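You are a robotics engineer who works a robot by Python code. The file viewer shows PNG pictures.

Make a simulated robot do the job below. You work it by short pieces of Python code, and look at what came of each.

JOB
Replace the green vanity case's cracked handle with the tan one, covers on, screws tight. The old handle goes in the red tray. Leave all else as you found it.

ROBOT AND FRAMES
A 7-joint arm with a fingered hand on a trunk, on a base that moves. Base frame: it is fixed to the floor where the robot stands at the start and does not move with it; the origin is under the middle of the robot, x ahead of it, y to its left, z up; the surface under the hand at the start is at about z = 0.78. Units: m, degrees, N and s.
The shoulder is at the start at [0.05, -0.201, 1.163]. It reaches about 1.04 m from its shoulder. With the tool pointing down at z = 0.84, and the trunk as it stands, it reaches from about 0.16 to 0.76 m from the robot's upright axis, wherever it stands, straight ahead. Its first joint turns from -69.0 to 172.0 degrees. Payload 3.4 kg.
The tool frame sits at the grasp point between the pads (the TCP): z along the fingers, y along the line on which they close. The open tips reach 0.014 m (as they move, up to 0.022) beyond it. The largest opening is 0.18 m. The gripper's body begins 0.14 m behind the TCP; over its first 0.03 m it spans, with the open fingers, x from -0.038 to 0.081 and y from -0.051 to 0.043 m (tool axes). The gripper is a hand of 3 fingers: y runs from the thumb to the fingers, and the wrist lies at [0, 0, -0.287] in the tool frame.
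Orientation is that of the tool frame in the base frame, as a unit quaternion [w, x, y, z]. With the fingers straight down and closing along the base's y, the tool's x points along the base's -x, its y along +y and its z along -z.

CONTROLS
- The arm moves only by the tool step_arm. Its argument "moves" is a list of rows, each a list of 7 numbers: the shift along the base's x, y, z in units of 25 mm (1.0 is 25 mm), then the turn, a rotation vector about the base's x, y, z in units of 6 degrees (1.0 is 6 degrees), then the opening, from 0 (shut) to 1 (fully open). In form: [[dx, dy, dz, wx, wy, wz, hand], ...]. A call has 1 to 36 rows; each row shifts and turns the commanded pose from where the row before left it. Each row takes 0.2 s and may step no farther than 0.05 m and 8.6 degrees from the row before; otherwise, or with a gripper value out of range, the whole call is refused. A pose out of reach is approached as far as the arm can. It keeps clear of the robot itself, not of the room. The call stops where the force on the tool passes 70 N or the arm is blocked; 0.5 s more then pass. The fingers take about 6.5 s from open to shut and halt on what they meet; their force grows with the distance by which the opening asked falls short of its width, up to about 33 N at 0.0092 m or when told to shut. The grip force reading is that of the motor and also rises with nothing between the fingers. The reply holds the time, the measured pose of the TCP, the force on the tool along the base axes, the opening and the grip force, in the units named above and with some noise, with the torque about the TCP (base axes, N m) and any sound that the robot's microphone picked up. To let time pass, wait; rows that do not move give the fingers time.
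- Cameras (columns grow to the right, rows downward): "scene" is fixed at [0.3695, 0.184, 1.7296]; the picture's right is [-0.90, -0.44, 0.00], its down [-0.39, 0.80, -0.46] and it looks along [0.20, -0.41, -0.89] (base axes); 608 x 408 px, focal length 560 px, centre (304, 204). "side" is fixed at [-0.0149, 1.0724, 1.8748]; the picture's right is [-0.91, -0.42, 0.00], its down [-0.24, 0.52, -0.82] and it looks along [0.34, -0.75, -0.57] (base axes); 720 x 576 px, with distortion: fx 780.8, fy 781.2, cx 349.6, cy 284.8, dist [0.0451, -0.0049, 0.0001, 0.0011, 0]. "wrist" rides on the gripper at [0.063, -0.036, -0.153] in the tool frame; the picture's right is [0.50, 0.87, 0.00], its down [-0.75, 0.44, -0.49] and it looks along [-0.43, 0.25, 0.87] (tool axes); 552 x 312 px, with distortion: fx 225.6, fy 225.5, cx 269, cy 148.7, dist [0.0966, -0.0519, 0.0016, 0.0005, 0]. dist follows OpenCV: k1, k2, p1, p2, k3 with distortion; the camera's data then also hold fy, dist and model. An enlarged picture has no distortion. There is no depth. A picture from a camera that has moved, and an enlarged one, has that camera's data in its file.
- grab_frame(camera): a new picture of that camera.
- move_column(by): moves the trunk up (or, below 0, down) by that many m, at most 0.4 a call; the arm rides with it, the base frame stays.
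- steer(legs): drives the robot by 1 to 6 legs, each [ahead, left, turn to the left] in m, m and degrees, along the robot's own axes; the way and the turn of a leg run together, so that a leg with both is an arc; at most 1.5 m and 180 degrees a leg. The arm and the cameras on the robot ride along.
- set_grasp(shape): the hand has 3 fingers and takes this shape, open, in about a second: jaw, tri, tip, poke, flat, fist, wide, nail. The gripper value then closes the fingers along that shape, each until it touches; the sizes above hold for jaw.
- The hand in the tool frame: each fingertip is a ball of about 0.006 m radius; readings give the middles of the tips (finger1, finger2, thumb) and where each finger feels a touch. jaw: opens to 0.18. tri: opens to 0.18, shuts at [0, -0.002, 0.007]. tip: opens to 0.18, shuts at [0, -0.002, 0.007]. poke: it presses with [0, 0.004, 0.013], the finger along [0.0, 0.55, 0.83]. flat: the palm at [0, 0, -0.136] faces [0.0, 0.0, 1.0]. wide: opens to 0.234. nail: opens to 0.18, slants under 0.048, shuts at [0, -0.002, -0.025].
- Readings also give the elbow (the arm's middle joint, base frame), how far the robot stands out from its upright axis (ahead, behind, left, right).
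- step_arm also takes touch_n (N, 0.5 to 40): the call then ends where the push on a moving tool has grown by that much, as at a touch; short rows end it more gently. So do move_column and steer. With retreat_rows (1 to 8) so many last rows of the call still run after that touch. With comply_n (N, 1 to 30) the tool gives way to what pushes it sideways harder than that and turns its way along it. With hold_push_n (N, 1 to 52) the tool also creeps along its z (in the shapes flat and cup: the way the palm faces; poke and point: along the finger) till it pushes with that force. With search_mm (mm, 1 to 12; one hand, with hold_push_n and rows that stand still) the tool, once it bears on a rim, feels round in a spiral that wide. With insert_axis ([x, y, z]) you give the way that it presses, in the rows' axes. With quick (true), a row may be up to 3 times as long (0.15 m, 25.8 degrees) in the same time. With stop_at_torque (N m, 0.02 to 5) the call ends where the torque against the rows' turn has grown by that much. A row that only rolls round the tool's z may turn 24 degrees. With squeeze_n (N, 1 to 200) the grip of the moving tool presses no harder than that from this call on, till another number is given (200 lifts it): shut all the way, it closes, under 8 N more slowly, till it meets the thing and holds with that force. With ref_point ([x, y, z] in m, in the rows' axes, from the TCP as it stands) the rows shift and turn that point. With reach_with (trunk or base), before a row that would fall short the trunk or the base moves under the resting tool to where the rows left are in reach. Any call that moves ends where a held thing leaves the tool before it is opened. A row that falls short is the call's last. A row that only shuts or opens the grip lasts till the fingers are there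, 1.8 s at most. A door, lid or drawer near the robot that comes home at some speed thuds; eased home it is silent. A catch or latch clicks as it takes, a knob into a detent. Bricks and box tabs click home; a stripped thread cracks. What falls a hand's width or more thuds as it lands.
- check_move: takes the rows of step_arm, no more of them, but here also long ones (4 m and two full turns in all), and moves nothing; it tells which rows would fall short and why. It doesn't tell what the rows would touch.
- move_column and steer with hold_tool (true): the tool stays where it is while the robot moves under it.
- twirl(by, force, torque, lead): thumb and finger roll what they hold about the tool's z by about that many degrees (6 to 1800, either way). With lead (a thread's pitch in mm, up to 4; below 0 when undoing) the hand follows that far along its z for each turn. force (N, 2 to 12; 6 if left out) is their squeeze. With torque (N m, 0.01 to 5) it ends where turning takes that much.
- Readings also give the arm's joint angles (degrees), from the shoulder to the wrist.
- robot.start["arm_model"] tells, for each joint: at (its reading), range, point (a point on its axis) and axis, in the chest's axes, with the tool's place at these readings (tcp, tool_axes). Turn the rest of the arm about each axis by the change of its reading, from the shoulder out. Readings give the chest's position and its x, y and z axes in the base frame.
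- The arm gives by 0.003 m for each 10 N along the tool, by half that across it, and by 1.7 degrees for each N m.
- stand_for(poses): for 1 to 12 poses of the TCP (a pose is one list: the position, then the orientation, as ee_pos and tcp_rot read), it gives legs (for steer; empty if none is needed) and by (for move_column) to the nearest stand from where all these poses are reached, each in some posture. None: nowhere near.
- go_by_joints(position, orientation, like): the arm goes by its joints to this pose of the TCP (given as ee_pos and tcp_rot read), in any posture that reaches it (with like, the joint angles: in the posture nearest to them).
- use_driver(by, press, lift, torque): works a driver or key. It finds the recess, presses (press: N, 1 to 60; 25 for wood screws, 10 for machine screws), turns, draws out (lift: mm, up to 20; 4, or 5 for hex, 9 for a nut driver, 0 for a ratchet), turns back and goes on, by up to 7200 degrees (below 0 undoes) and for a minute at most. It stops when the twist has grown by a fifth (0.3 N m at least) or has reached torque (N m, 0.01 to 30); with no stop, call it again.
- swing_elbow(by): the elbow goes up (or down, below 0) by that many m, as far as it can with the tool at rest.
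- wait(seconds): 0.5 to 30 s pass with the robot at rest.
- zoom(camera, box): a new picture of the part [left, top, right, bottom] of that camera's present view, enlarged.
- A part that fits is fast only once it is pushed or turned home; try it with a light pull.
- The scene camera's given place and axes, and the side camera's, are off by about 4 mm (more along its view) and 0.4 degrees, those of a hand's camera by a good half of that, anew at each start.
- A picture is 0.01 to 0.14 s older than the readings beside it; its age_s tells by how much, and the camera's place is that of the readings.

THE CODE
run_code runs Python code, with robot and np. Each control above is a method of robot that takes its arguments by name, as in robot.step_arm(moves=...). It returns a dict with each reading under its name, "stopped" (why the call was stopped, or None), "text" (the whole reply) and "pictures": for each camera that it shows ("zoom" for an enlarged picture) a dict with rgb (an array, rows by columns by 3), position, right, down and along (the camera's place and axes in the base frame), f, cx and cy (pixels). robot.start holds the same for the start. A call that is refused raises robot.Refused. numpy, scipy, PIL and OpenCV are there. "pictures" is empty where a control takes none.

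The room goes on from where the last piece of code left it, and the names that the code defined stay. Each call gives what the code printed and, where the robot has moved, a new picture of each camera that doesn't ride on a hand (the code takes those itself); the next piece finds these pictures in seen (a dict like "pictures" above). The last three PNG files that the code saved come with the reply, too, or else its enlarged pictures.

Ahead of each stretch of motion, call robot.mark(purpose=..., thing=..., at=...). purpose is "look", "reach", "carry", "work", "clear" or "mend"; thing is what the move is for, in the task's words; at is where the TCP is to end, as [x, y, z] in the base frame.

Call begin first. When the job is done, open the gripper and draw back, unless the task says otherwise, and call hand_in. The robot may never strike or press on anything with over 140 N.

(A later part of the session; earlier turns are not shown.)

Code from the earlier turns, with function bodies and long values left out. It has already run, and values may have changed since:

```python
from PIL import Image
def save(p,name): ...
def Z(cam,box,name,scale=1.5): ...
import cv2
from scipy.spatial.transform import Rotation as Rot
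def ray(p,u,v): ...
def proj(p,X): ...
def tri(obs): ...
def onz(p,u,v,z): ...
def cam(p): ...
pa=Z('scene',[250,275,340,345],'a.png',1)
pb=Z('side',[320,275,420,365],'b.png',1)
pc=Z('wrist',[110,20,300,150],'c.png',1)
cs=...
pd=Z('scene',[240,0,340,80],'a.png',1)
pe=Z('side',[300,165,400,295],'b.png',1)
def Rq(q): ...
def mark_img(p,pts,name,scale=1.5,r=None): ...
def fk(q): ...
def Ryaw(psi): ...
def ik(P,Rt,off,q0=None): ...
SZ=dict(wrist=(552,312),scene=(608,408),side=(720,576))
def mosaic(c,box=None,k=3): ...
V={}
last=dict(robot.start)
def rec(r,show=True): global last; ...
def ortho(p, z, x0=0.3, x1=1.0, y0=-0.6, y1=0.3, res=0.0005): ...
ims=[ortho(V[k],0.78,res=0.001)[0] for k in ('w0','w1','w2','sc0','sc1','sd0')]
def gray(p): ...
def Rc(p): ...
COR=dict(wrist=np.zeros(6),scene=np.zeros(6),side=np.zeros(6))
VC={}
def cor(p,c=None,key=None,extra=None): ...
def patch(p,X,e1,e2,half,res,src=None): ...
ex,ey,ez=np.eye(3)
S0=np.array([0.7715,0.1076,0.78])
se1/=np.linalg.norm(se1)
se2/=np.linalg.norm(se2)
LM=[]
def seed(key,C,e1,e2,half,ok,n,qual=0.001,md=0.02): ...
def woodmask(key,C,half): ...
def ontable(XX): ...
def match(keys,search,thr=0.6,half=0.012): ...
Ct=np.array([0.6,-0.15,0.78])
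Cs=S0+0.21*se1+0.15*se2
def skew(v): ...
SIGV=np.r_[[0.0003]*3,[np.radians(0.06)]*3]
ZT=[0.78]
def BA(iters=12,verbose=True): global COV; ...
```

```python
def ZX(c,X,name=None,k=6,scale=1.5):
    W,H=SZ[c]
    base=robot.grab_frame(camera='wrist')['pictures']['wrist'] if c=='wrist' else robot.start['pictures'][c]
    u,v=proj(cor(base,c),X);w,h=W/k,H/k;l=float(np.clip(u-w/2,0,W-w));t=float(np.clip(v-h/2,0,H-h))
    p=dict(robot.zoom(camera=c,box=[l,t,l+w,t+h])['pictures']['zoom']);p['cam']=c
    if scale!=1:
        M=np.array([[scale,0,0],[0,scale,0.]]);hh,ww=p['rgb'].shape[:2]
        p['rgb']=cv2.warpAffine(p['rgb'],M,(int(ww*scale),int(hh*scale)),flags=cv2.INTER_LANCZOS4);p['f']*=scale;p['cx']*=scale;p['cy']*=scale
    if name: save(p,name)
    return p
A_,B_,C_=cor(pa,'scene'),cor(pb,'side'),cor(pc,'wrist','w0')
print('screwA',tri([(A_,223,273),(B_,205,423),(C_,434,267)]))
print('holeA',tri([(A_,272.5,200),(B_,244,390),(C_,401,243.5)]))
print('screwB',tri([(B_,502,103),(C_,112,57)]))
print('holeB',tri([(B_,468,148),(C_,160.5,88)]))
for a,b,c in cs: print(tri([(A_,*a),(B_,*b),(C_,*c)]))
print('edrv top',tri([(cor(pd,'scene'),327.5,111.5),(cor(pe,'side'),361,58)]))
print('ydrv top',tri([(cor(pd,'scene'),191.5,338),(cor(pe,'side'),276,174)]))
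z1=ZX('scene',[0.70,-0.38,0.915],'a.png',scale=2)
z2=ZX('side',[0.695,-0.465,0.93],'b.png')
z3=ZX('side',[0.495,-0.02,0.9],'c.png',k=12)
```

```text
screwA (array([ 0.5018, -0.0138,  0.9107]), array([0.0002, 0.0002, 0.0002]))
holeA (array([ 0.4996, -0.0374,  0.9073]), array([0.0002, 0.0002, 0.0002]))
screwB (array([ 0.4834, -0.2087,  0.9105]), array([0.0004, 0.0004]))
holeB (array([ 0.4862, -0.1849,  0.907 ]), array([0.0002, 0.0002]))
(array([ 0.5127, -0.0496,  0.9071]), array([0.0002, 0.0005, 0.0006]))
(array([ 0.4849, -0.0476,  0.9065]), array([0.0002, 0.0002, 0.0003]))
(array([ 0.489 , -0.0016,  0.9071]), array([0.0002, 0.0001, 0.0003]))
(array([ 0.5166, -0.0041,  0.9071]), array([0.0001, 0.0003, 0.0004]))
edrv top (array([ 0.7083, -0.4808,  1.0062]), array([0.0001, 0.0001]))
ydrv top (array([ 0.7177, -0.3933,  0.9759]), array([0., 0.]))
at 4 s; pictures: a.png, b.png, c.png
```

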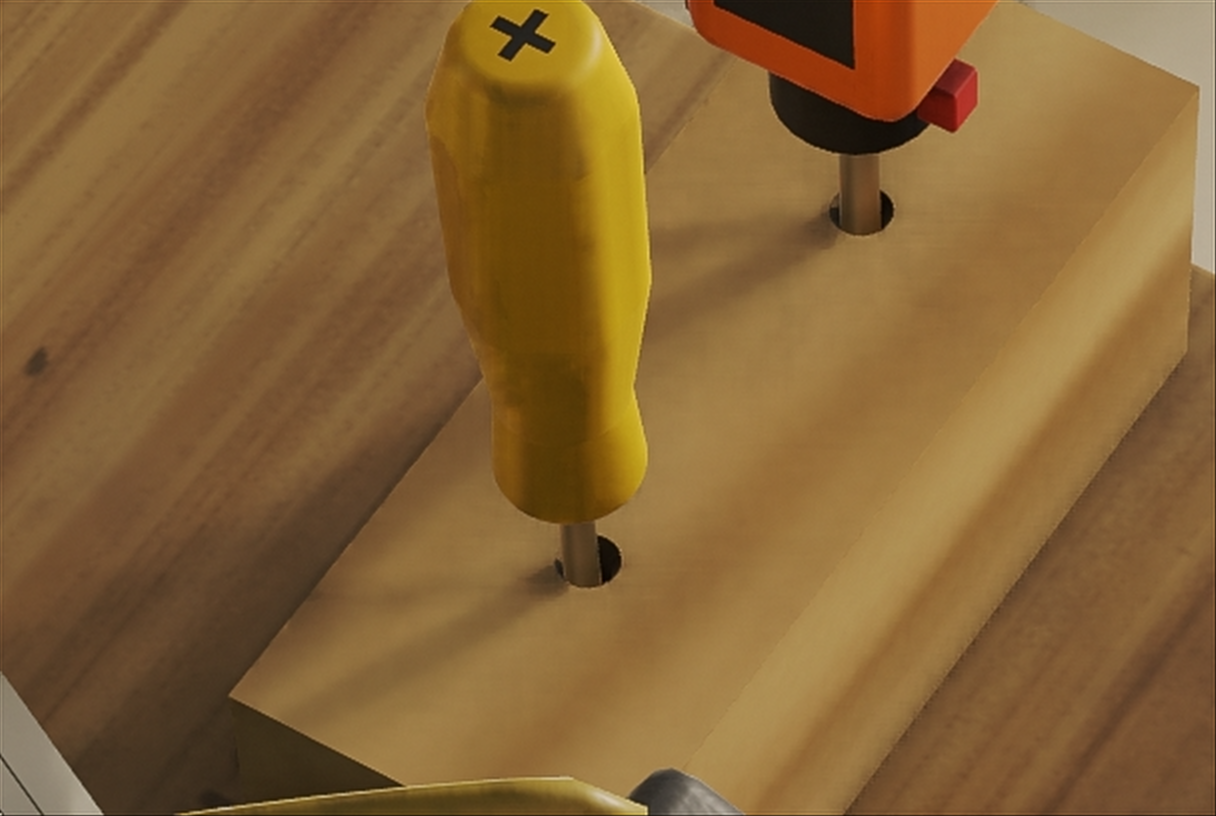

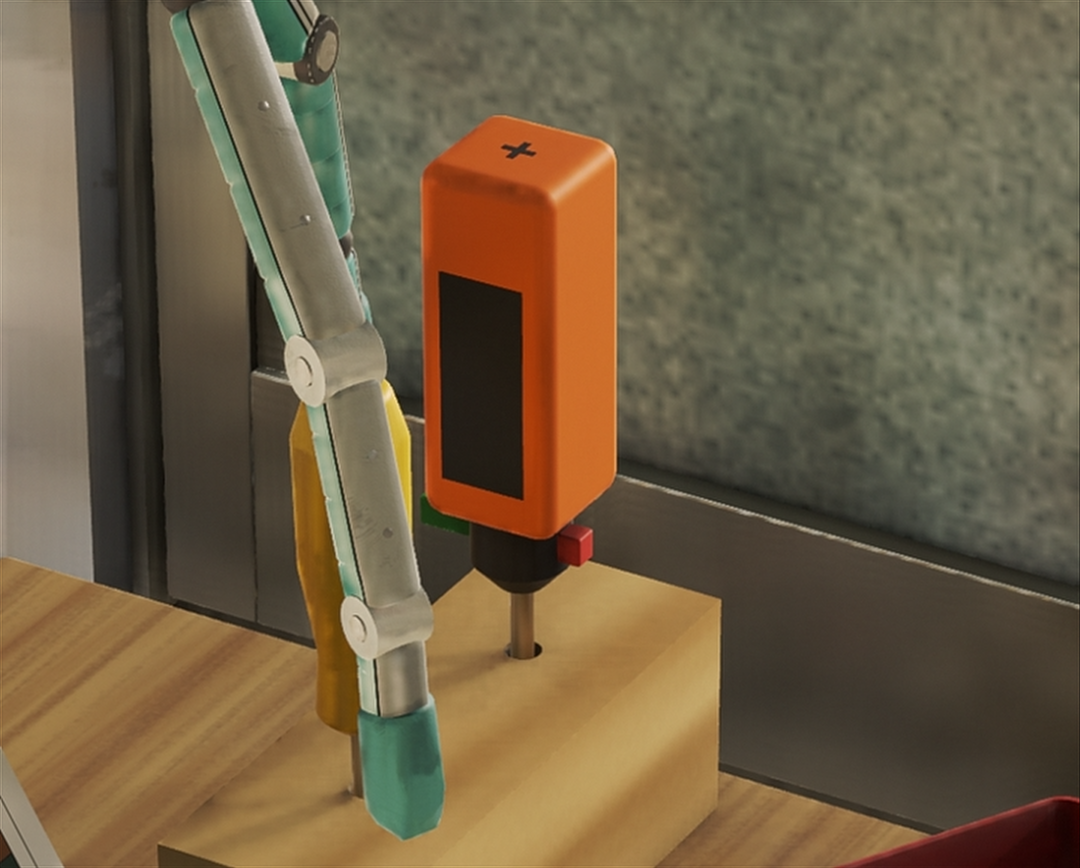

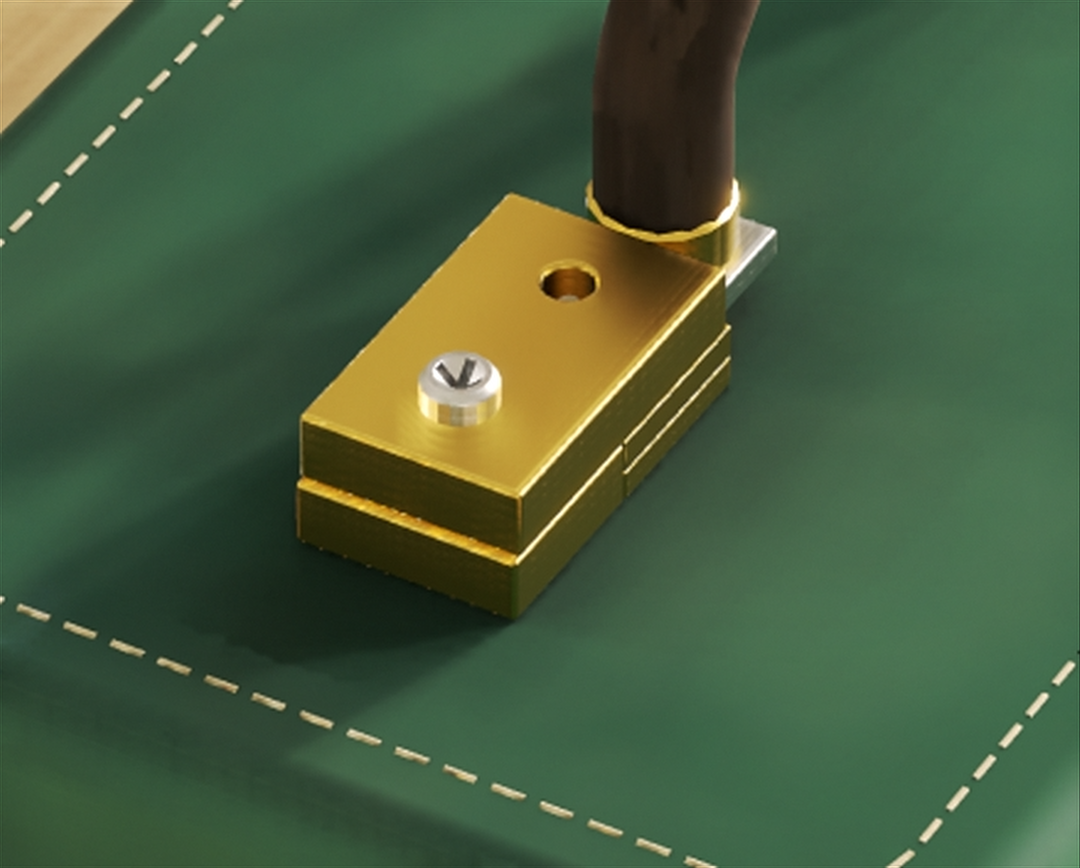

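```python
def pose(): return np.array(last['ee_pos']),Rq(last['tcp_rot']).as_matrix()
def plan(wps,g,v=0.04,w=7.5,blend=0.03,start=None):
    P,R=start or pose();Ps=[P];Rs=[R]
    for p,r in wps: Ps.append(np.array(p,float));Rs.append(Rs[-1] if r is None else r)
    def interp(i,t): return Ps[i]+(Ps[i+1]-Ps[i])*t,Rot.from_rotvec(Rot.from_matrix(Rs[i+1]@Rs[i].T).as_rotvec()*t).as_matrix()@Rs[i]
    Ln=[np.linalg.norm(Ps[i+1]-Ps[i]) for i in range(len(wps))];dense=[]
    for i in range(len(wps)):
        for t in np.linspace(0,1,120,endpoint=(i==len(wps)-1)):
            p,r=interp(i,t)
            for j in (i,i+1):
                if 0<j<len(wps):
                    b=min(blend,Ln[j-1]/2,Ln[j]/2);d=t*Ln[i] if j==i else -(1-t)*Ln[i]
                    if b>1e-6 and abs(d)<b:
                        u=(d+b)/(2*b);a=Ps[j]+(Ps[j-1]-Ps[j])*b/Ln[j-1];c=Ps[j]+(Ps[j+1]-Ps[j])*b/Ln[j];p=(1-u)**2*a+2*u*(1-u)*Ps[j]+u*u*c
            dense.append((p,r))
    DP=np.array([d[0] for d in dense]);DR=Rot.from_matrix(np.array([d[1] for d in dense]))
    c=np.maximum(np.linalg.norm(np.diff(DP,axis=0),axis=1)/v,np.degrees((DR[1:]*DR[:-1].inv()).magnitude())/w)+1e-9;cs_=np.r_[0,np.cumsum(c)]
    n=1
    while True:
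        pr=np.minimum(1,np.minimum(np.arange(n)+1,n-np.arange(n))/2.6)
        if pr.sum()>=cs_[-1]: break
        n+=1
    ss=np.clip(np.r_[0,np.cumsum(pr)]/pr.sum()*cs_[-1],0,cs_[-1])
    from scipy.spatial.transform import Slerp
    pp=np.array([np.interp(ss,cs_,DP[:,k]) for k in range(3)]).T;rr=Slerp(cs_,DR)(ss)
    gs=[g(pp[i+1]) if callable(g) else g for i in range(n)]
    return [[*map(float,(pp[i+1]-pp[i])/0.025),*map(float,np.degrees((rr[i+1]*rr[i].inv()).as_rotvec())/6),float(gs[i])] for i in range(n)]
def brief():
    P,R=pose();e=Rot.from_matrix(R@np.diag([-1.,1,-1])).as_euler('zyx',degrees=True)
    print('t',last['time_s'],'P',P,'yaw,ry,rx',e.round(2),'F',last['contact_force'],'T',last['torque'],'gap',last['finger_gap'],'grip',last['gripper_force'],'STOP:',last['stopped'])
    print('   tips',last['fingertips'],'q',last['joint angles'])
    for l in last['text'].split('\n'):
        if l.split(':')[0] not in ('time_s','ee_pos','tcp_rot','contact_force','torque','finger_gap','gripper_force','shape','fingertips','joint angles','elbow','trunk travel left (down, up)','robot x, y, heading','stands out','chest position','chest axes'): print('   ',l)
def run(rows,**kw):
    for i in range(0,len(rows),36):
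        r=rec(robot.step_arm(moves=rows[i:i+36],**kw),False)
        if r['stopped']: break
    brief();return r
def go(wps,g,v=0.04,w=7.5,blend=0.03,**kw): return run(plan(wps,g,v,w,blend),**kw)
def addview(key,k=3):
    V[key]=mosaic('wrist',k=k);V[key]['read']=last;gray(V[key]);print(match([key],0.008,0.7))
rows=plan([([0.7177,-0.3933,1.02],Ryaw(84.5))],0.33)
print(len(rows),robot.check_move(moves=rows)['text'])
robot.mark(purpose='reach',thing='yellow screwdriver',at=[0.7177,-0.3933,0.935])
run(rows)
addview('w3');save(V['w3'],'a.png');BA()
```

```text
13 every row is in reach
fingertips at the last pose, as now bent (base frame): [[0.661, -0.469, 1.015], [0.677, -0.304, 1.015], [0.812, -0.4, 1.015]]
t 7.6 P [ 0.7169 -0.3922  1.0202] yaw,ry,rx [84.32  0.25 -0.07] F [-0.2, -1.3, 0.4] T [0.0, -0.01, -0.04] gap 0.0595 grip 0.0 STOP: None
   tips [[0.0297, 0.0179, 0.0069], [-0.0305, 0.0177, 0.0067], [0.0006, -0.0355, 0.0076]] q [95.1, 61.6, -87.3, 71.9, -90.6, 96.2, 16.1]
    joints allow a turn about the tool's z of: [150.0, -180.0]
{'w3': 65}
wrist [ 2.34  1.7   2.21 -0.11  0.01 -0.16] +- [0.73 1.   1.62 0.04 0.06 0.09]
scene [-2.64 -1.82  0.14  0.26  0.17  0.09] +- [1.07 1.12 2.21 0.04 0.05 0.09]
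side [-2.33 -0.58  1.34  0.11 -0.33 -0.03] +- [2.4  1.57 3.38 0.02 0.08 0.06]
w0 79 med 0.06 bad 0 [-0.13 -0.18 -0.13  0.08 -0.05 -0.01]
sc0 119 med 0.06 bad 0 
sd0 106 med 0.07 bad 0 
w1 80 med 0.07 bad 0 [-0.04  0.15  0.23  0.01 -0.03 -0.04]
w2 94 med 0.06 bad 0 [ 0.16 -0.04  0.07 -0.08  0.03  0.03]
sc1 57 med 0.06 bad 0 
w3 65 med 0.06 bad 2 [ 0.06  0.1  -0.15 -0.01  0.04  0.01]
table z 0.7789 +- 0.0018
at 8 s; pictures: scene, side, a.png
```

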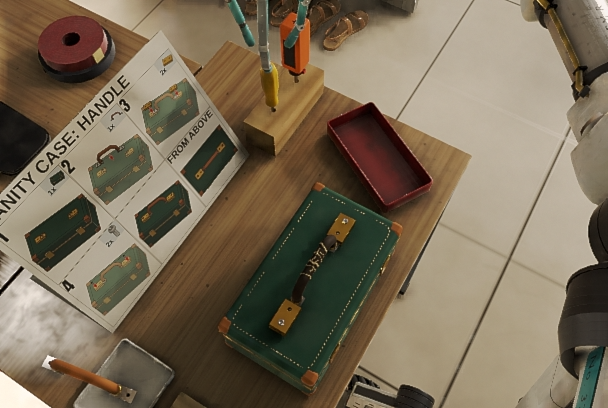

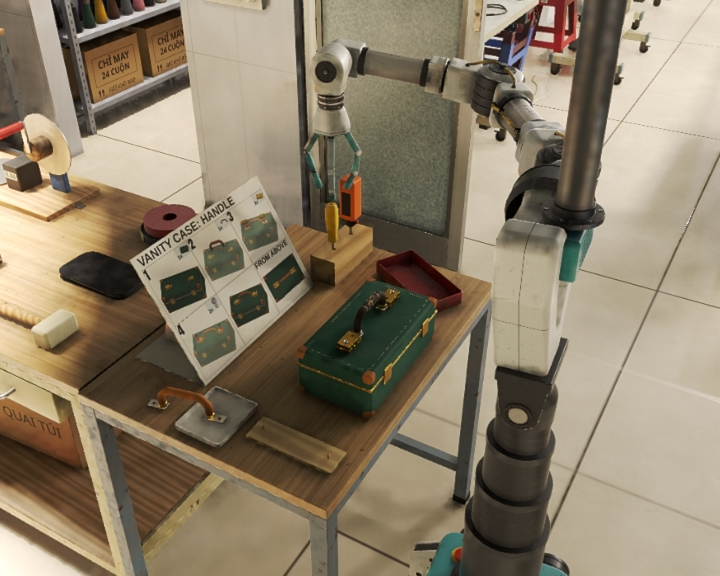

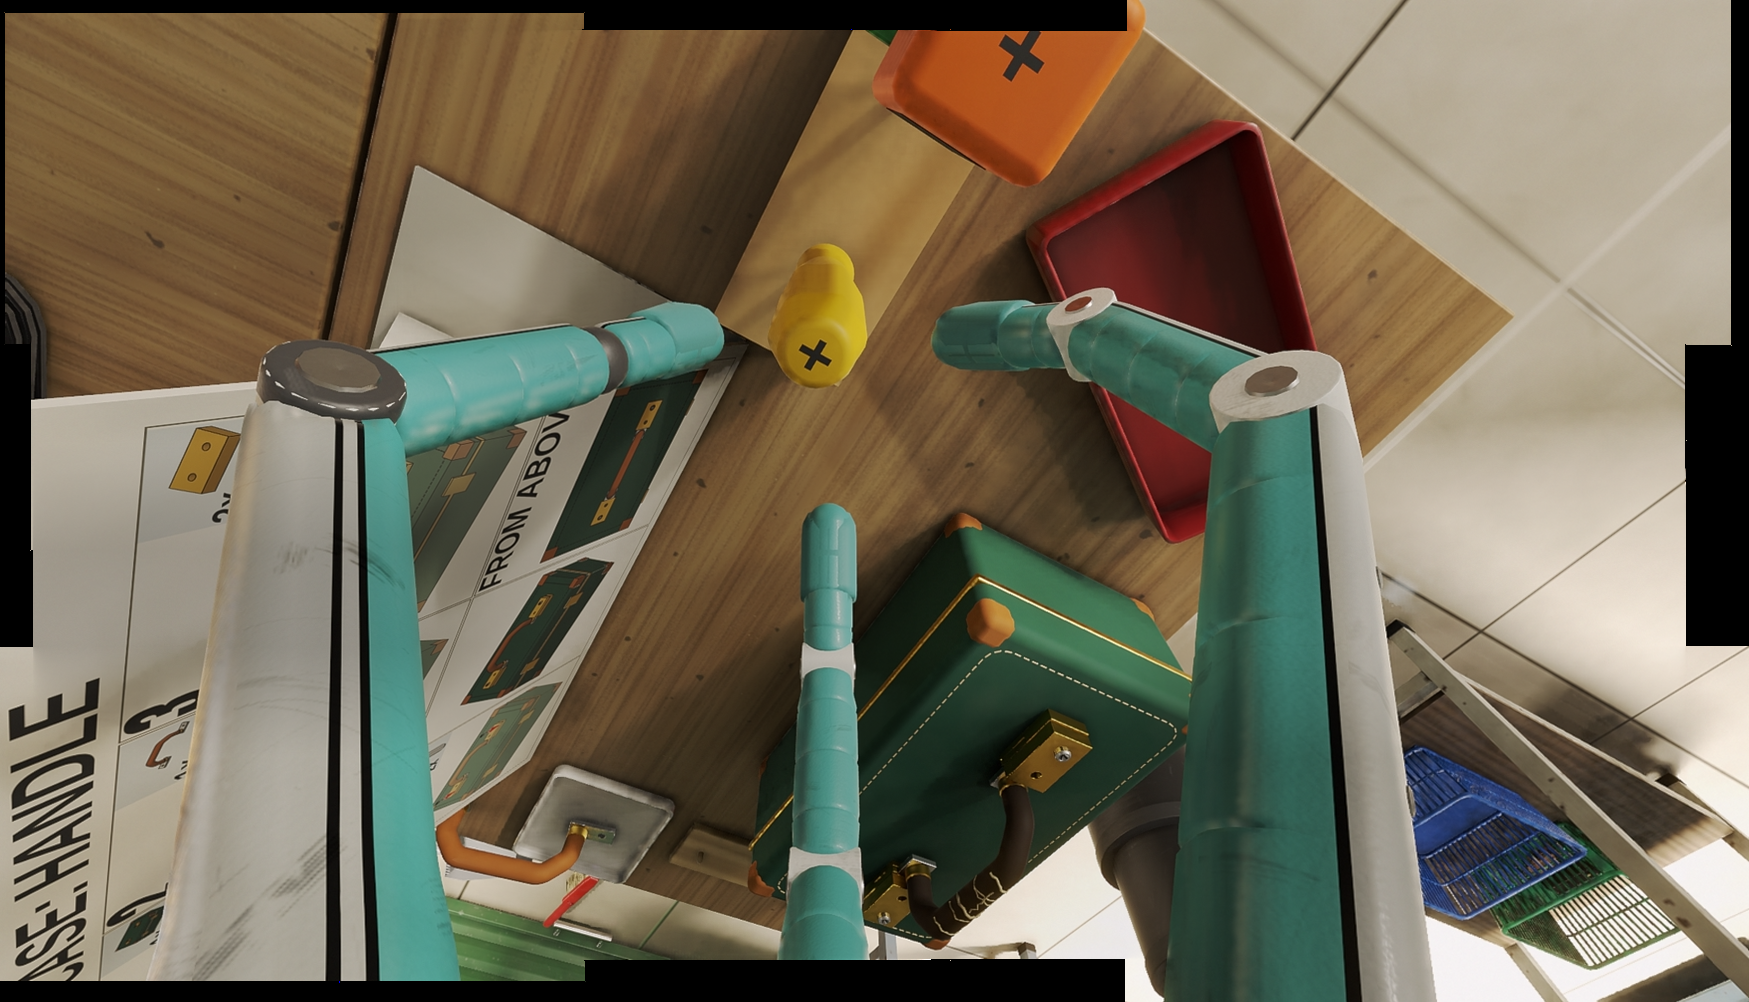

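```python
V['sc2']=mosaic('scene',[0,0,480,408],k=4);gray(V['sc2'])
for k in ('sc2','w3'):
    wm=woodmask(k,Ct,0.42);seed(k,np.array([0.6,-0.15,ZT[0]]),ex,ey,0.42,lambda XX:ontable(XX)&wm,30,0.03)
print(match(list(V),0.003,0.7));BA()
def tipsW(): 
    P,R=pose();return [P+R@np.array(t) for t in last['fingertips']]
P,R=pose()
z1=ZX('scene',[0.716,-0.392,0.94],k=4);mark_img(cor(z1),tipsW(),'a.png',1.3,0.006)
z2=ZX('side',[0.716,-0.392,0.94],k=6);mark_img(cor(z2),tipsW(),'b.png',1,0.006)
z3=ZX('wrist',P+R@[0,0,0.01],k=3,scale=2);mark_img(cor(z3,key='w3'),tipsW(),'c.png',1,0.006)
```

```text
{'w0': 74, 'sc0': 73, 'sd0': 132, 'w1': 105, 'w2': 120, 'sc1': 36, 'w3': 112, 'sc2': 145}
wrist [ 2.37  1.71  2.13 -0.09  0.02 -0.16] +- [0.7  0.97 1.59 0.04 0.06 0.09]
scene [-2.72 -1.79 -0.23  0.25  0.18  0.08] +- [1.01 1.04 2.17 0.03 0.05 0.08]
side [-2.48 -0.44  0.47  0.11 -0.32 -0.04] +- [2.36 1.51 3.3  0.02 0.08 0.06]
w0 99 med 0.06 bad 0 [-0.13 -0.18 -0.19  0.08 -0.04 -0.01]
sc0 151 med 0.04 bad 0 
sd0 132 med 0.08 bad 0 
w1 105 med 0.07 bad 0 [-0.04  0.15  0.32  0.01 -0.02 -0.03]
w2 120 med 0.06 bad 0 [ 0.16 -0.07  0.11 -0.1   0.03  0.03]
sc1 71 med 0.04 bad 0 
w3 118 med 0.05 bad 2 [ 0.06  0.14 -0.22  0.    0.03 -0.01]
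sc2 172 med 0.04 bad 1 
table z 0.7786 +- 0.0018
at 8 s; pictures: a.png, b.png, c.png
```

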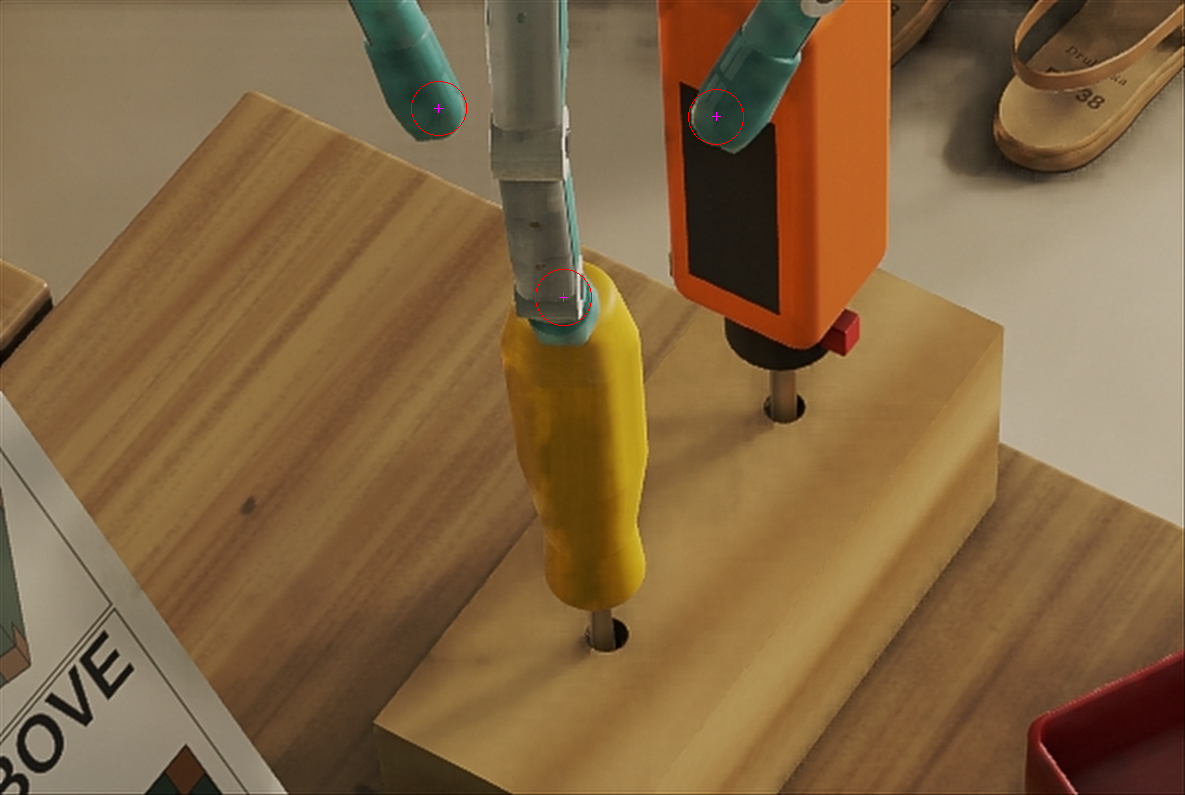

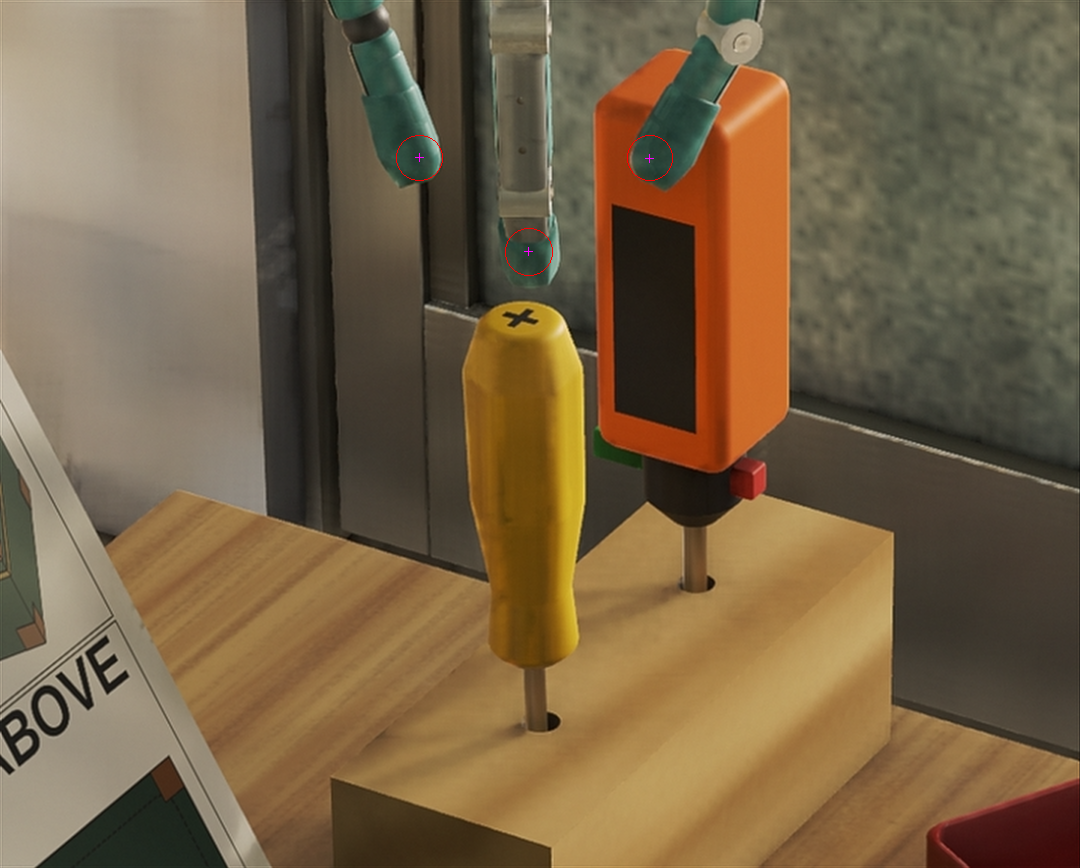

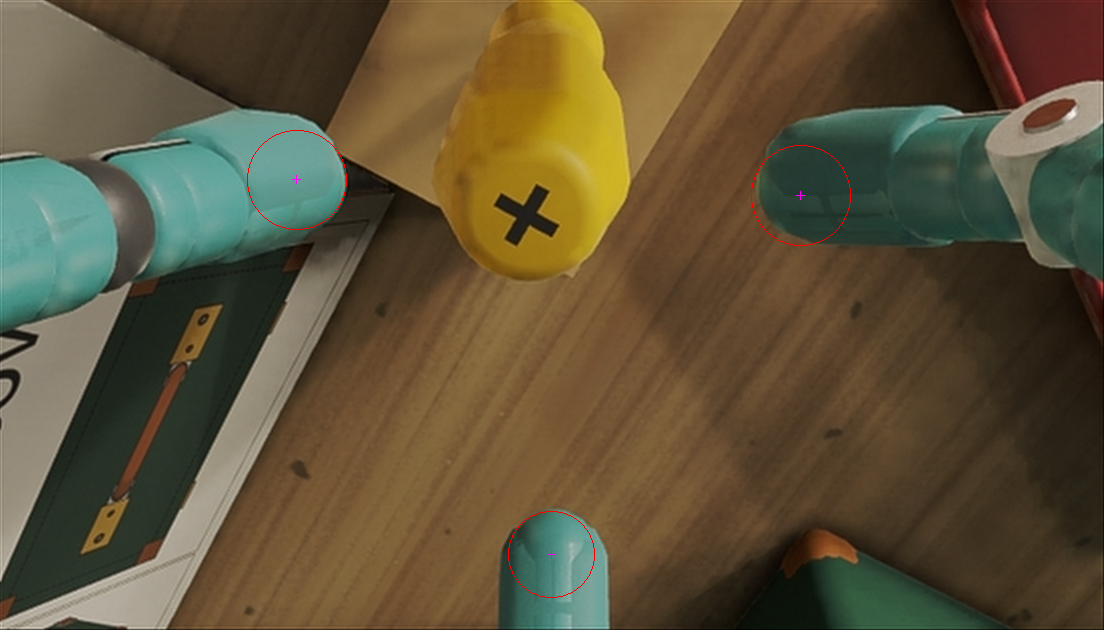

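```python
a,b,c=cor(z1),cor(z2),cor(z3,key='w3')
top,e=tri([(b,520.5,318),(c,527,215),(cor(pd,'scene'),191.5,338)]);print(top,e)
sh,e=tri([(a,603/1.3,636/1.3),(b,537,722)]);print(sh,e)
hole,e=tri([(a,607/1.3,635/1.3),(b,541.5,722)]);print(hole,e)
print('block corner',tri([(a,374/1.3,722/1.3),(b,332,778)]),tri([(a,1003/1.3,326/1.3),(b,893,531)]))
ax=(top-sh)/np.linalg.norm(top-sh);print(ax,np.degrees(np.arccos(ax[2])))
pts=[top-ax*d for d in np.arange(0,0.14,0.01)]
mark_img(b,pts,'b.png',1)
DRV_OBS=dict(z1=z1,z2=z2,z3=z3)
zz=ZX('side',top-ax*0.04,k=12);mark_img(cor(zz),pts,'a.png',1)
```

```text
[ 0.7204 -0.3909  0.9746] [0.     0.0001 0.    ]
[ 0.7184 -0.3925  0.8483] [0. 0.]
[ 0.7177 -0.3935  0.848 ] [0.0001 0.0001]
block corner (array([ 0.7575, -0.3451,  0.8472]), array([0.0002, 0.0002])) (array([ 0.6705, -0.5265,  0.8491]), array([0.0001, 0.0001]))
[0.0155 0.0132 0.9998] 1.167573920370036
at 8 s; pictures: b.png, a.png
```

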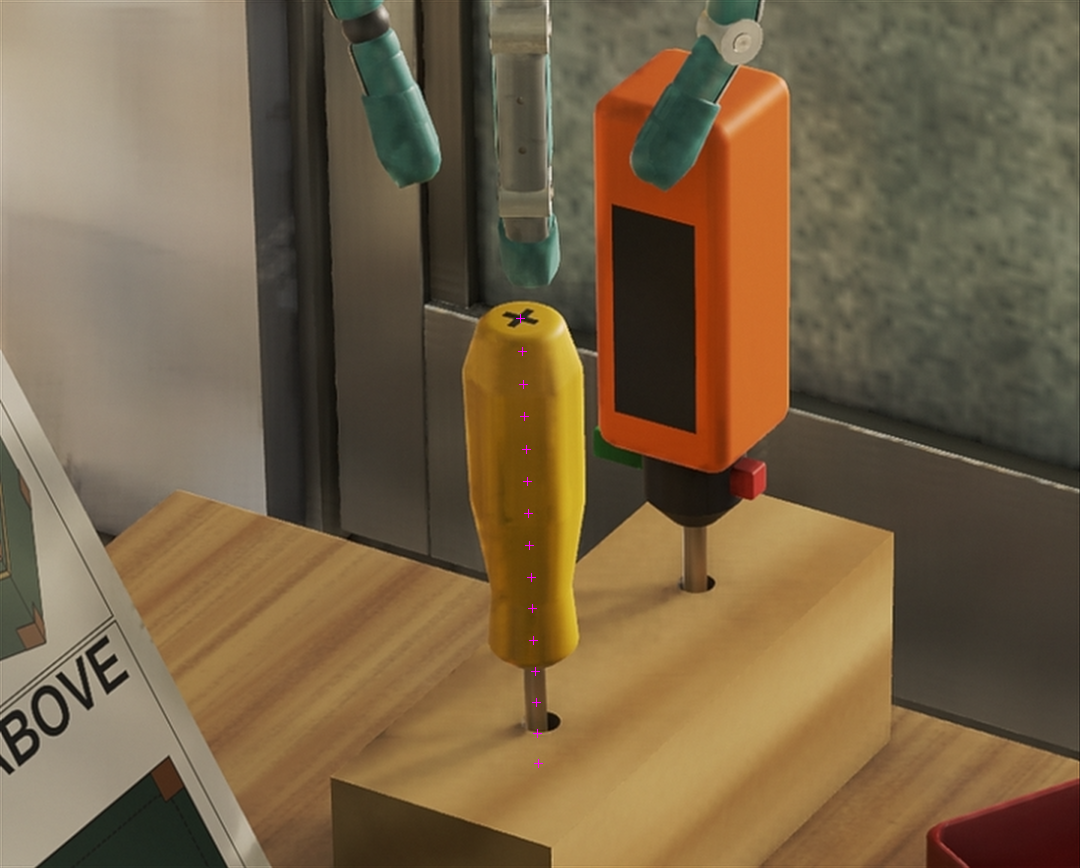

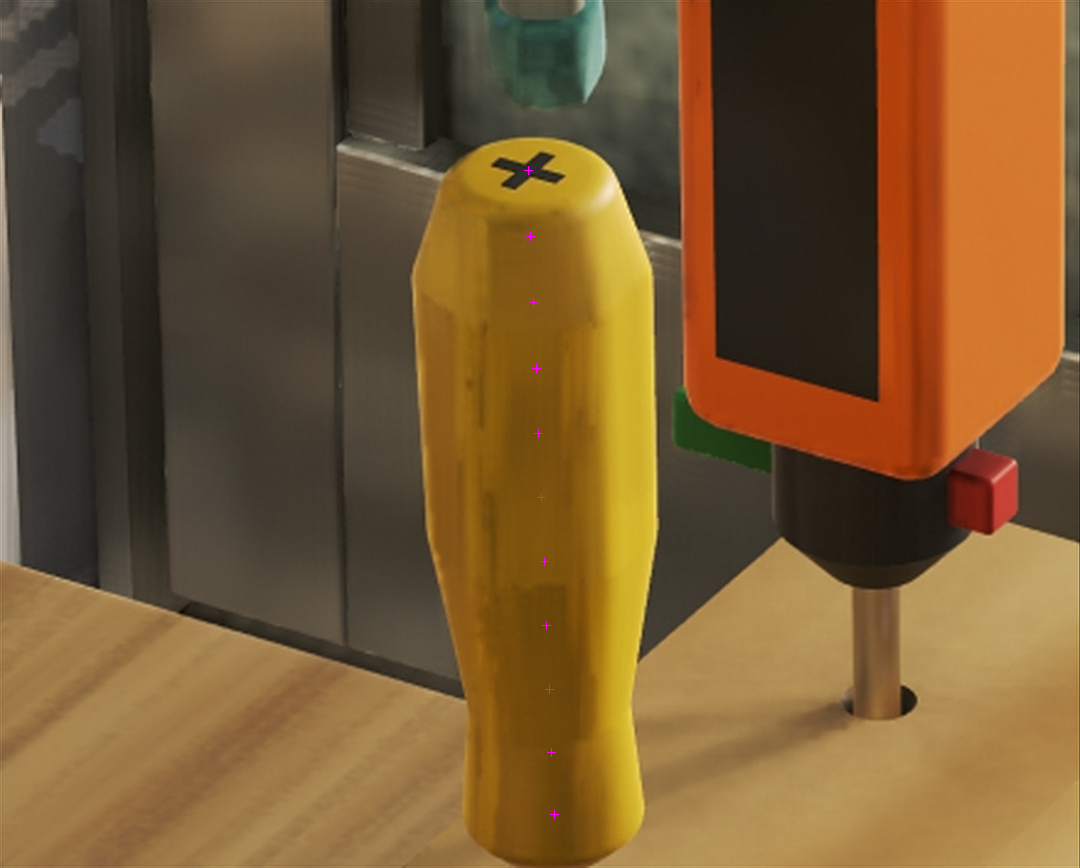

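```python
P,R=pose()
zz=ZX('side',P+[0,0,0.05],k=5);save(zz,'a.png')
# intersect wrist ray with finger1's plane, offset by half the finger's width
o,d=ray(cor(V['w3'],key='w3'),1271,380);ot,dt=R.T@(o-P),R.T@d
n=np.array([np.sin(np.radians(30)),-np.cos(np.radians(30)),0]);rd=np.array([np.cos(np.radians(30)),np.sin(np.radians(30)),0])
for uv in [(1271,380),(1342,372),(1078,303)]:
  o,d=ray(cor(V['w3'],key='w3'),*uv);ot,dt=R.T@(o-P),R.T@d
  for off in (0.008,0.01):
    X=ot+dt*(off-ot@n)/(dt@n);print(uv,off,X@rd,X[2])
for uv in [(872,90),(1030,186),(1145,15),(1021,56)]: print(onz(cor(V['w3'],key='w3'),*uv,1.0))
```

```text
(1271, 380) 0.008 0.06743606427328781 -0.07477925825969767
(1271, 380) 0.01 0.06631215608027019 -0.07771336570192261
(1342, 372) 0.008 0.07290015166079926 -0.07915670787096118
(1342, 372) 0.01 0.07156998138648854 -0.08192557237259215
(1078, 303) 0.008 0.058677066898247955 -0.026159304734440947
(1078, 303) 0.01 0.05788379928626235 -0.030928751199503238
[ 0.7366 -0.4601  1.    ]
[ 0.6946 -0.4578  1.    ]
[ 0.6907 -0.4961  1.    ]
[ 0.7103 -0.4791  1.    ]
at 8 s; pictures: a.png
```

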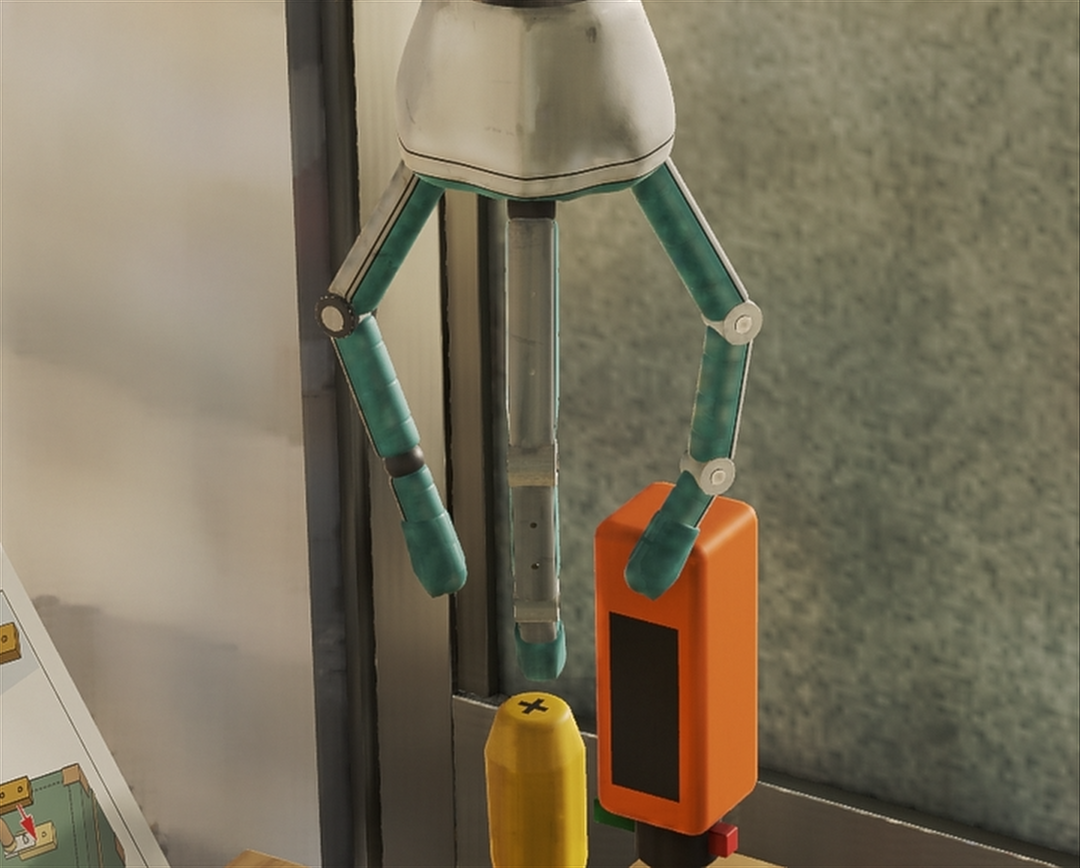

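```python
def tilt_to(ax):
    c=np.cross(ez,ax);return Rot.from_rotvec(c/max(np.linalg.norm(c),1e-9)*np.arccos(np.clip(ax[2],-1,1))).as_matrix()
Rg=tilt_to(ax)@Ryaw(84.5);Pg=top-ax*0.040
print(Pg,Rot.from_matrix(Rg@np.diag([-1.,1,-1])).as_euler('zyx',degrees=True))
go([(top+ax*0.02,Rg),(Pg,Rg)],0.23,v=0.02)
P,R=pose()
zz=ZX('wrist',P+R@[0,0,-0.01],k=2.5,scale=2);mark_img(cor(zz),tipsW()+[top,P+R@[0,0,-0.04]],'c.png',1,0.006)
```

```text
[ 0.7198 -0.3914  0.9346] [84.5059  0.8883 -0.7578]
t 9.3 P [ 0.72   -0.3903  0.9374] yaw,ry,rx [84.9  0.6 -0.7] F [0.1, 0.4, 0.7] T [0.0, 0.0, -0.01] gap 0.0407 grip 0.0 STOP: None
   tips [[0.0223, 0.0129, 0.0074], [-0.0234, 0.0125, 0.0068], [0.0003, -0.0268, 0.0064]] q [87.5, 60.8, -88.5, 71.6, -92.1, 87.9, 16.1]
    joints allow a turn about the tool's z of: [150.0, -180.0]
at 9 s; pictures: scene, side, c.png
```

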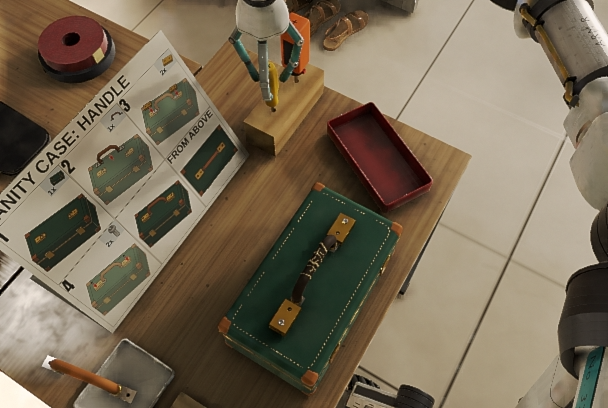

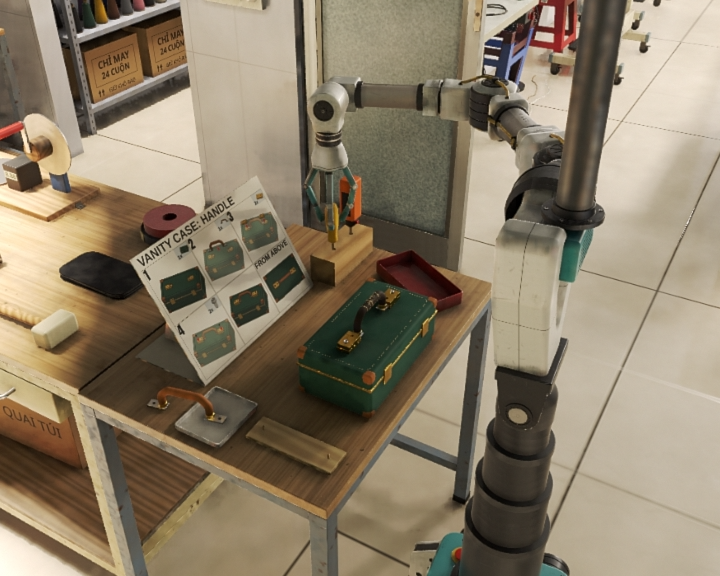

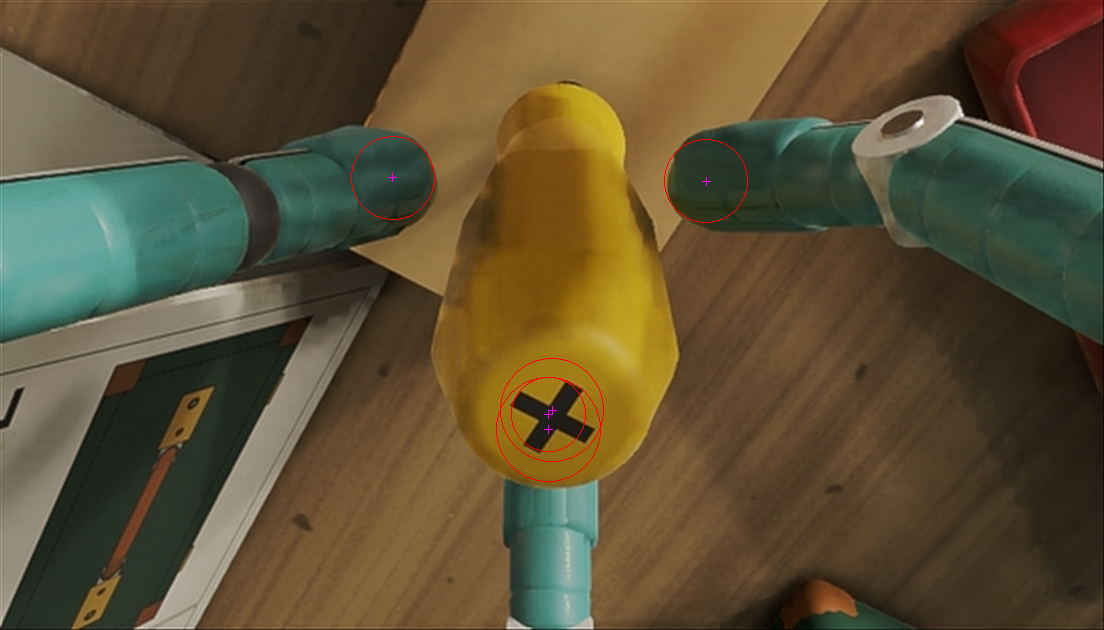

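```python
Ms=[];ts=[]
for k in ('w0','w1','w2','w3'):
    rd_=V[k]['read'];R=Rq(rd_['tcp_rot']).as_matrix();Ms.append(R.T@Rc(V[k]));ts.append(R.T@(V[k]['position']-rd_['ee_pos']));print(k,ts[-1],Rot.from_matrix(Ms[-1]).as_rotvec(degrees=True))
MT=np.mean(ts,0);MR=Rot.from_matrix(np.array(Ms)).mean().as_matrix()
def tcp_of(p):
    R=Rc(p)@MR.T;return np.array(p['position'])-R@MT,R
def eul(R): return Rot.from_matrix(R@np.diag([-1.,1,-1])).as_euler('zyx',degrees=True).round(2)
def now(): return tcp_of(robot.grab_frame(camera='wrist')['pictures']['wrist'])
P,R=now();print(P,eul(R));P,R=tcp_of(V['w3']);print(P,eul(R))
```

```text
w0 [ 0.0634 -0.0359 -0.153 ] [-26.7864 -15.4348  58.6336]
w1 [ 0.0645 -0.0382 -0.1529] [-26.9275 -15.3801  58.7306]
w2 [ 0.063  -0.0372 -0.153 ] [-26.6381 -15.2623  58.6174]
w3 [ 0.0641 -0.0374 -0.1533] [-26.747  -15.5144  58.6181]
[ 0.72   -0.3889  0.937 ] [84.77  0.45 -0.57]
[ 0.7173 -0.3924  1.0205] [84.32  0.16  0.01]
at 9 s; pictures: none, as the robot has not moved
```

```python
addview('w4')
SIGV=np.r_[[0.002]*3,[np.radians(0.3)]*3];BA()
SIGV=np.r_[[0.00003]*3,[np.radians(0.005)]*3];BA()
SIGV=np.r_[[0.0003]*3,[np.radians(0.06)]*3];BA()
```

```text
{'w4': 114}
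wrist [ 1.94  0.79  1.24 -0.06  0.02 -0.15] +- [1.22 1.29 1.8  0.11 0.12 0.13]
scene [-1.8  -2.05 -0.62  0.28  0.16  0.05] +- [1.39 1.34 2.86 0.03 0.06 0.1 ]
side [-0.96 -0.63 -0.05  0.12 -0.35 -0.06] +- [2.81 1.62 4.95 0.02 0.09 0.07]
w0 99 med 0.07 bad 1 [-0.33  0.18 -0.09  0.06 -0.02 -0.06]
sc0 151 med 0.04 bad 0 
sd0 132 med 0.09 bad 0 
w1 105 med 0.07 bad 0 [ 0.02  0.72  0.63 -0.   -0.03 -0.08]
w2 120 med 0.06 bad 0 [ 0.67 -0.31  0.25 -0.19 -0.02 -0.05]
sc1 71 med 0.05 bad 0 
w3 132 med 0.06 bad 2 [ 0.97  0.57 -0.15 -0.01  0.04 -0.06]
sc2 172 med 0.04 bad 1 
w4 114 med 0.07 bad 3 [ 0.6  -0.38 -0.09  0.01  0.09 -0.09]
table z 0.7787 +- 0.0019
wrist [ 1.64  2.42  6.09 -0.19 -0.02  0.15] +- [0.22 0.81 1.41 0.01 0.02 0.03]
scene [-6.3  -1.65  5.77  0.15  0.27  0.39] +- [0.46 0.86 1.48 0.02 0.03 0.03]
side [-11.69  -0.11  10.26   0.06  -0.08   0.17] +- [0.87 1.4  1.16 0.02 0.03 0.02]
w0 99 med 0.16 bad 1 [-0.   -0.05 -0.    0.02 -0.   -0.  ]
sc0 151 med 0.06 bad 0 
sd0 132 med 0.13 bad 0 
w1 105 med 0.12 bad 0 [-0.07  0.01 -0.04  0.   -0.02 -0.01]
w2 120 med 0.2 bad 0 [ 0.08  0.03  0.06 -0.02  0.02  0.01]
sc1 71 med 0.06 bad 0 
w3 132 med 0.14 bad 1 [-0.01  0.09  0.03 -0.02 -0.01  0.  ]
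sc2 172 med 0.06 bad 1 
w4 114 med 0.15 bad 3 [ 0.01 -0.08 -0.04  0.01  0.01 -0.  ]
table z 0.7784 +- 0.0016
wrist [ 2.42  1.65  2.15 -0.08  0.04 -0.17] +- [0.64 0.94 1.54 0.03 0.06 0.08]
scene [-2.71 -1.67  0.07  0.25  0.19  0.08] +- [0.95 1.   1.98 0.03 0.05 0.08]
side [-2.45 -0.41  1.1   0.11 -0.32 -0.04] +- [2.35 1.48 2.76 0.02 0.08 0.06]
w0 99 med 0.07 bad 0 [-0.13 -0.17 -0.21  0.07 -0.05 -0.  ]
sc0 151 med 0.04 bad 0 
sd0 132 med 0.09 bad 0 
w1 105 med 0.07 bad 0 [-0.03  0.16  0.28  0.01 -0.03 -0.02]
w2 120 med 0.06 bad 0 [ 0.15 -0.07  0.12 -0.1   0.02  0.04]
sc1 71 med 0.05 bad 0 
w3 132 med 0.07 bad 2 [ 0.14  0.42 -0.05 -0.01  0.02 -0.  ]
sc2 172 med 0.05 bad 1 
w4 114 med 0.07 bad 3 [-0.08 -0.3  -0.13  0.02  0.05 -0.03]
table z 0.7787 +- 0.0017
at 9 s; pictures: 198_zoom.png, 199_zoom.png, 200_zoom.png
```

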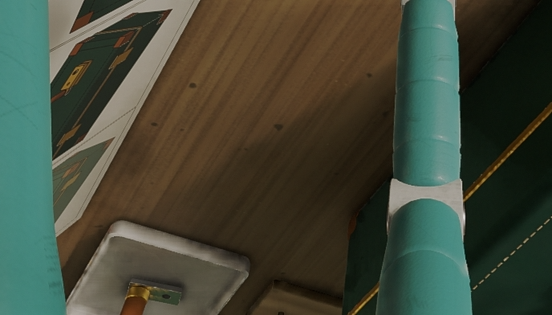

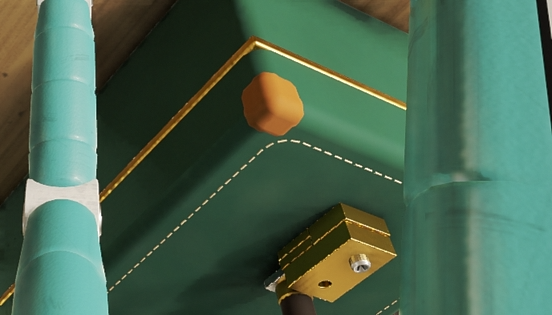

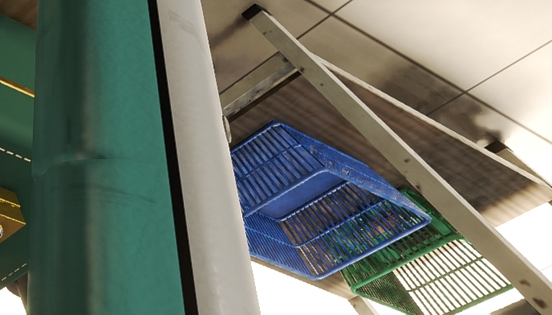

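```python
print(MR.T)
tl=np.arccos(MR[2,2]);c30,s30=np.cos(np.pi/6),0.5
al=np.array([-c30*np.sin(tl),s30*np.sin(tl),np.cos(tl)]);rt=np.array([s30,c30,0]);MR=np.array([rt,np.cross(al,rt),al]).T;MT=np.array([0.0632,-0.0365,-0.153])
SIGV=np.r_[[0.0004]*3,[np.radians(0.07)]*3];BA(verbose=False)
def tcp_vis(key):
    return tcp_of(cor(V[key],key=key,extra=-COR['wrist']))
for k in ('w0','w1','w2','w3','w4'):
    P,R=tcp_vis(k);P2,R2=tcp_of(V[k]);rd_=V[k]['read'];print(k,'vis',P,eul(R),'cam',P2,eul(R2),'read',rd_['ee_pos'],eul(Rq(rd_['tcp_rot']).as_matrix()))
a,b,c=cor(DRV_OBS['z1']),cor(DRV_OBS['z2']),cor(DRV_OBS['z3'],key='w3')
top,e=tri([(b,520.5,318),(c,527,215),(cor(pd,'scene'),191.5,338)]);sh,e=tri([(a,603/1.3,636/1.3),(b,537,722)]);ax=(top-sh)/np.linalg.norm(top-sh)
P,R=tcp_vis('w4');print(top,sh,R.T@(top-P),R.T@(sh-P))
```

```text
[[ 0.4997  0.8662 -0.001 ]
 [-0.754   0.4344 -0.4927]
 [-0.4263  0.2469  0.8702]]
w0 vis [ 0.4456 -0.0516  1.0598] [-0.03  0.14  0.08] cam [ 0.4458 -0.0511  1.0598] [-0.01  0.1   0.15] read [0.446, -0.0518, 1.0597] [-0.    0.11  0.11]
w1 vis [ 0.5778 -0.0101  1.0596] [0.14 0.08 0.16] cam [ 0.5774 -0.0101  1.0598] [0.14 0.1  0.2 ] read [0.5786, -0.0088, 1.0598] [ 0.23  0.11 -0.  ]
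w2 vis [ 0.5787 -0.0109  1.1586] [0.13 0.23 0.06] cam [ 0.5786 -0.0113  1.1587] [ 0.15  0.31 -0.01] read [0.5789, -0.0106, 1.1589] [ 0.11  0.11 -0.  ]
w3 vis [ 0.7174 -0.3928  1.0208] [84.32  0.23 -0.02] cam [ 0.7178 -0.393   1.0205] [84.3   0.21 -0.01] read [0.7169, -0.3922, 1.0202] [84.32  0.25 -0.07]
w4 vis [ 0.7206 -0.3899  0.9369] [84.81  0.52 -0.63] cam [ 0.7205 -0.3895  0.937 ] [84.75  0.5  -0.59] read [0.72, -0.3903, 0.9374] [84.9  0.6 -0.7]
[ 0.7202 -0.3909  0.9747] [ 0.7182 -0.3925  0.8484] [ 0.0014  0.0007 -0.0378] [0.0018 0.0014 0.0885]
at 9 s; pictures: none, as the robot has not moved
```

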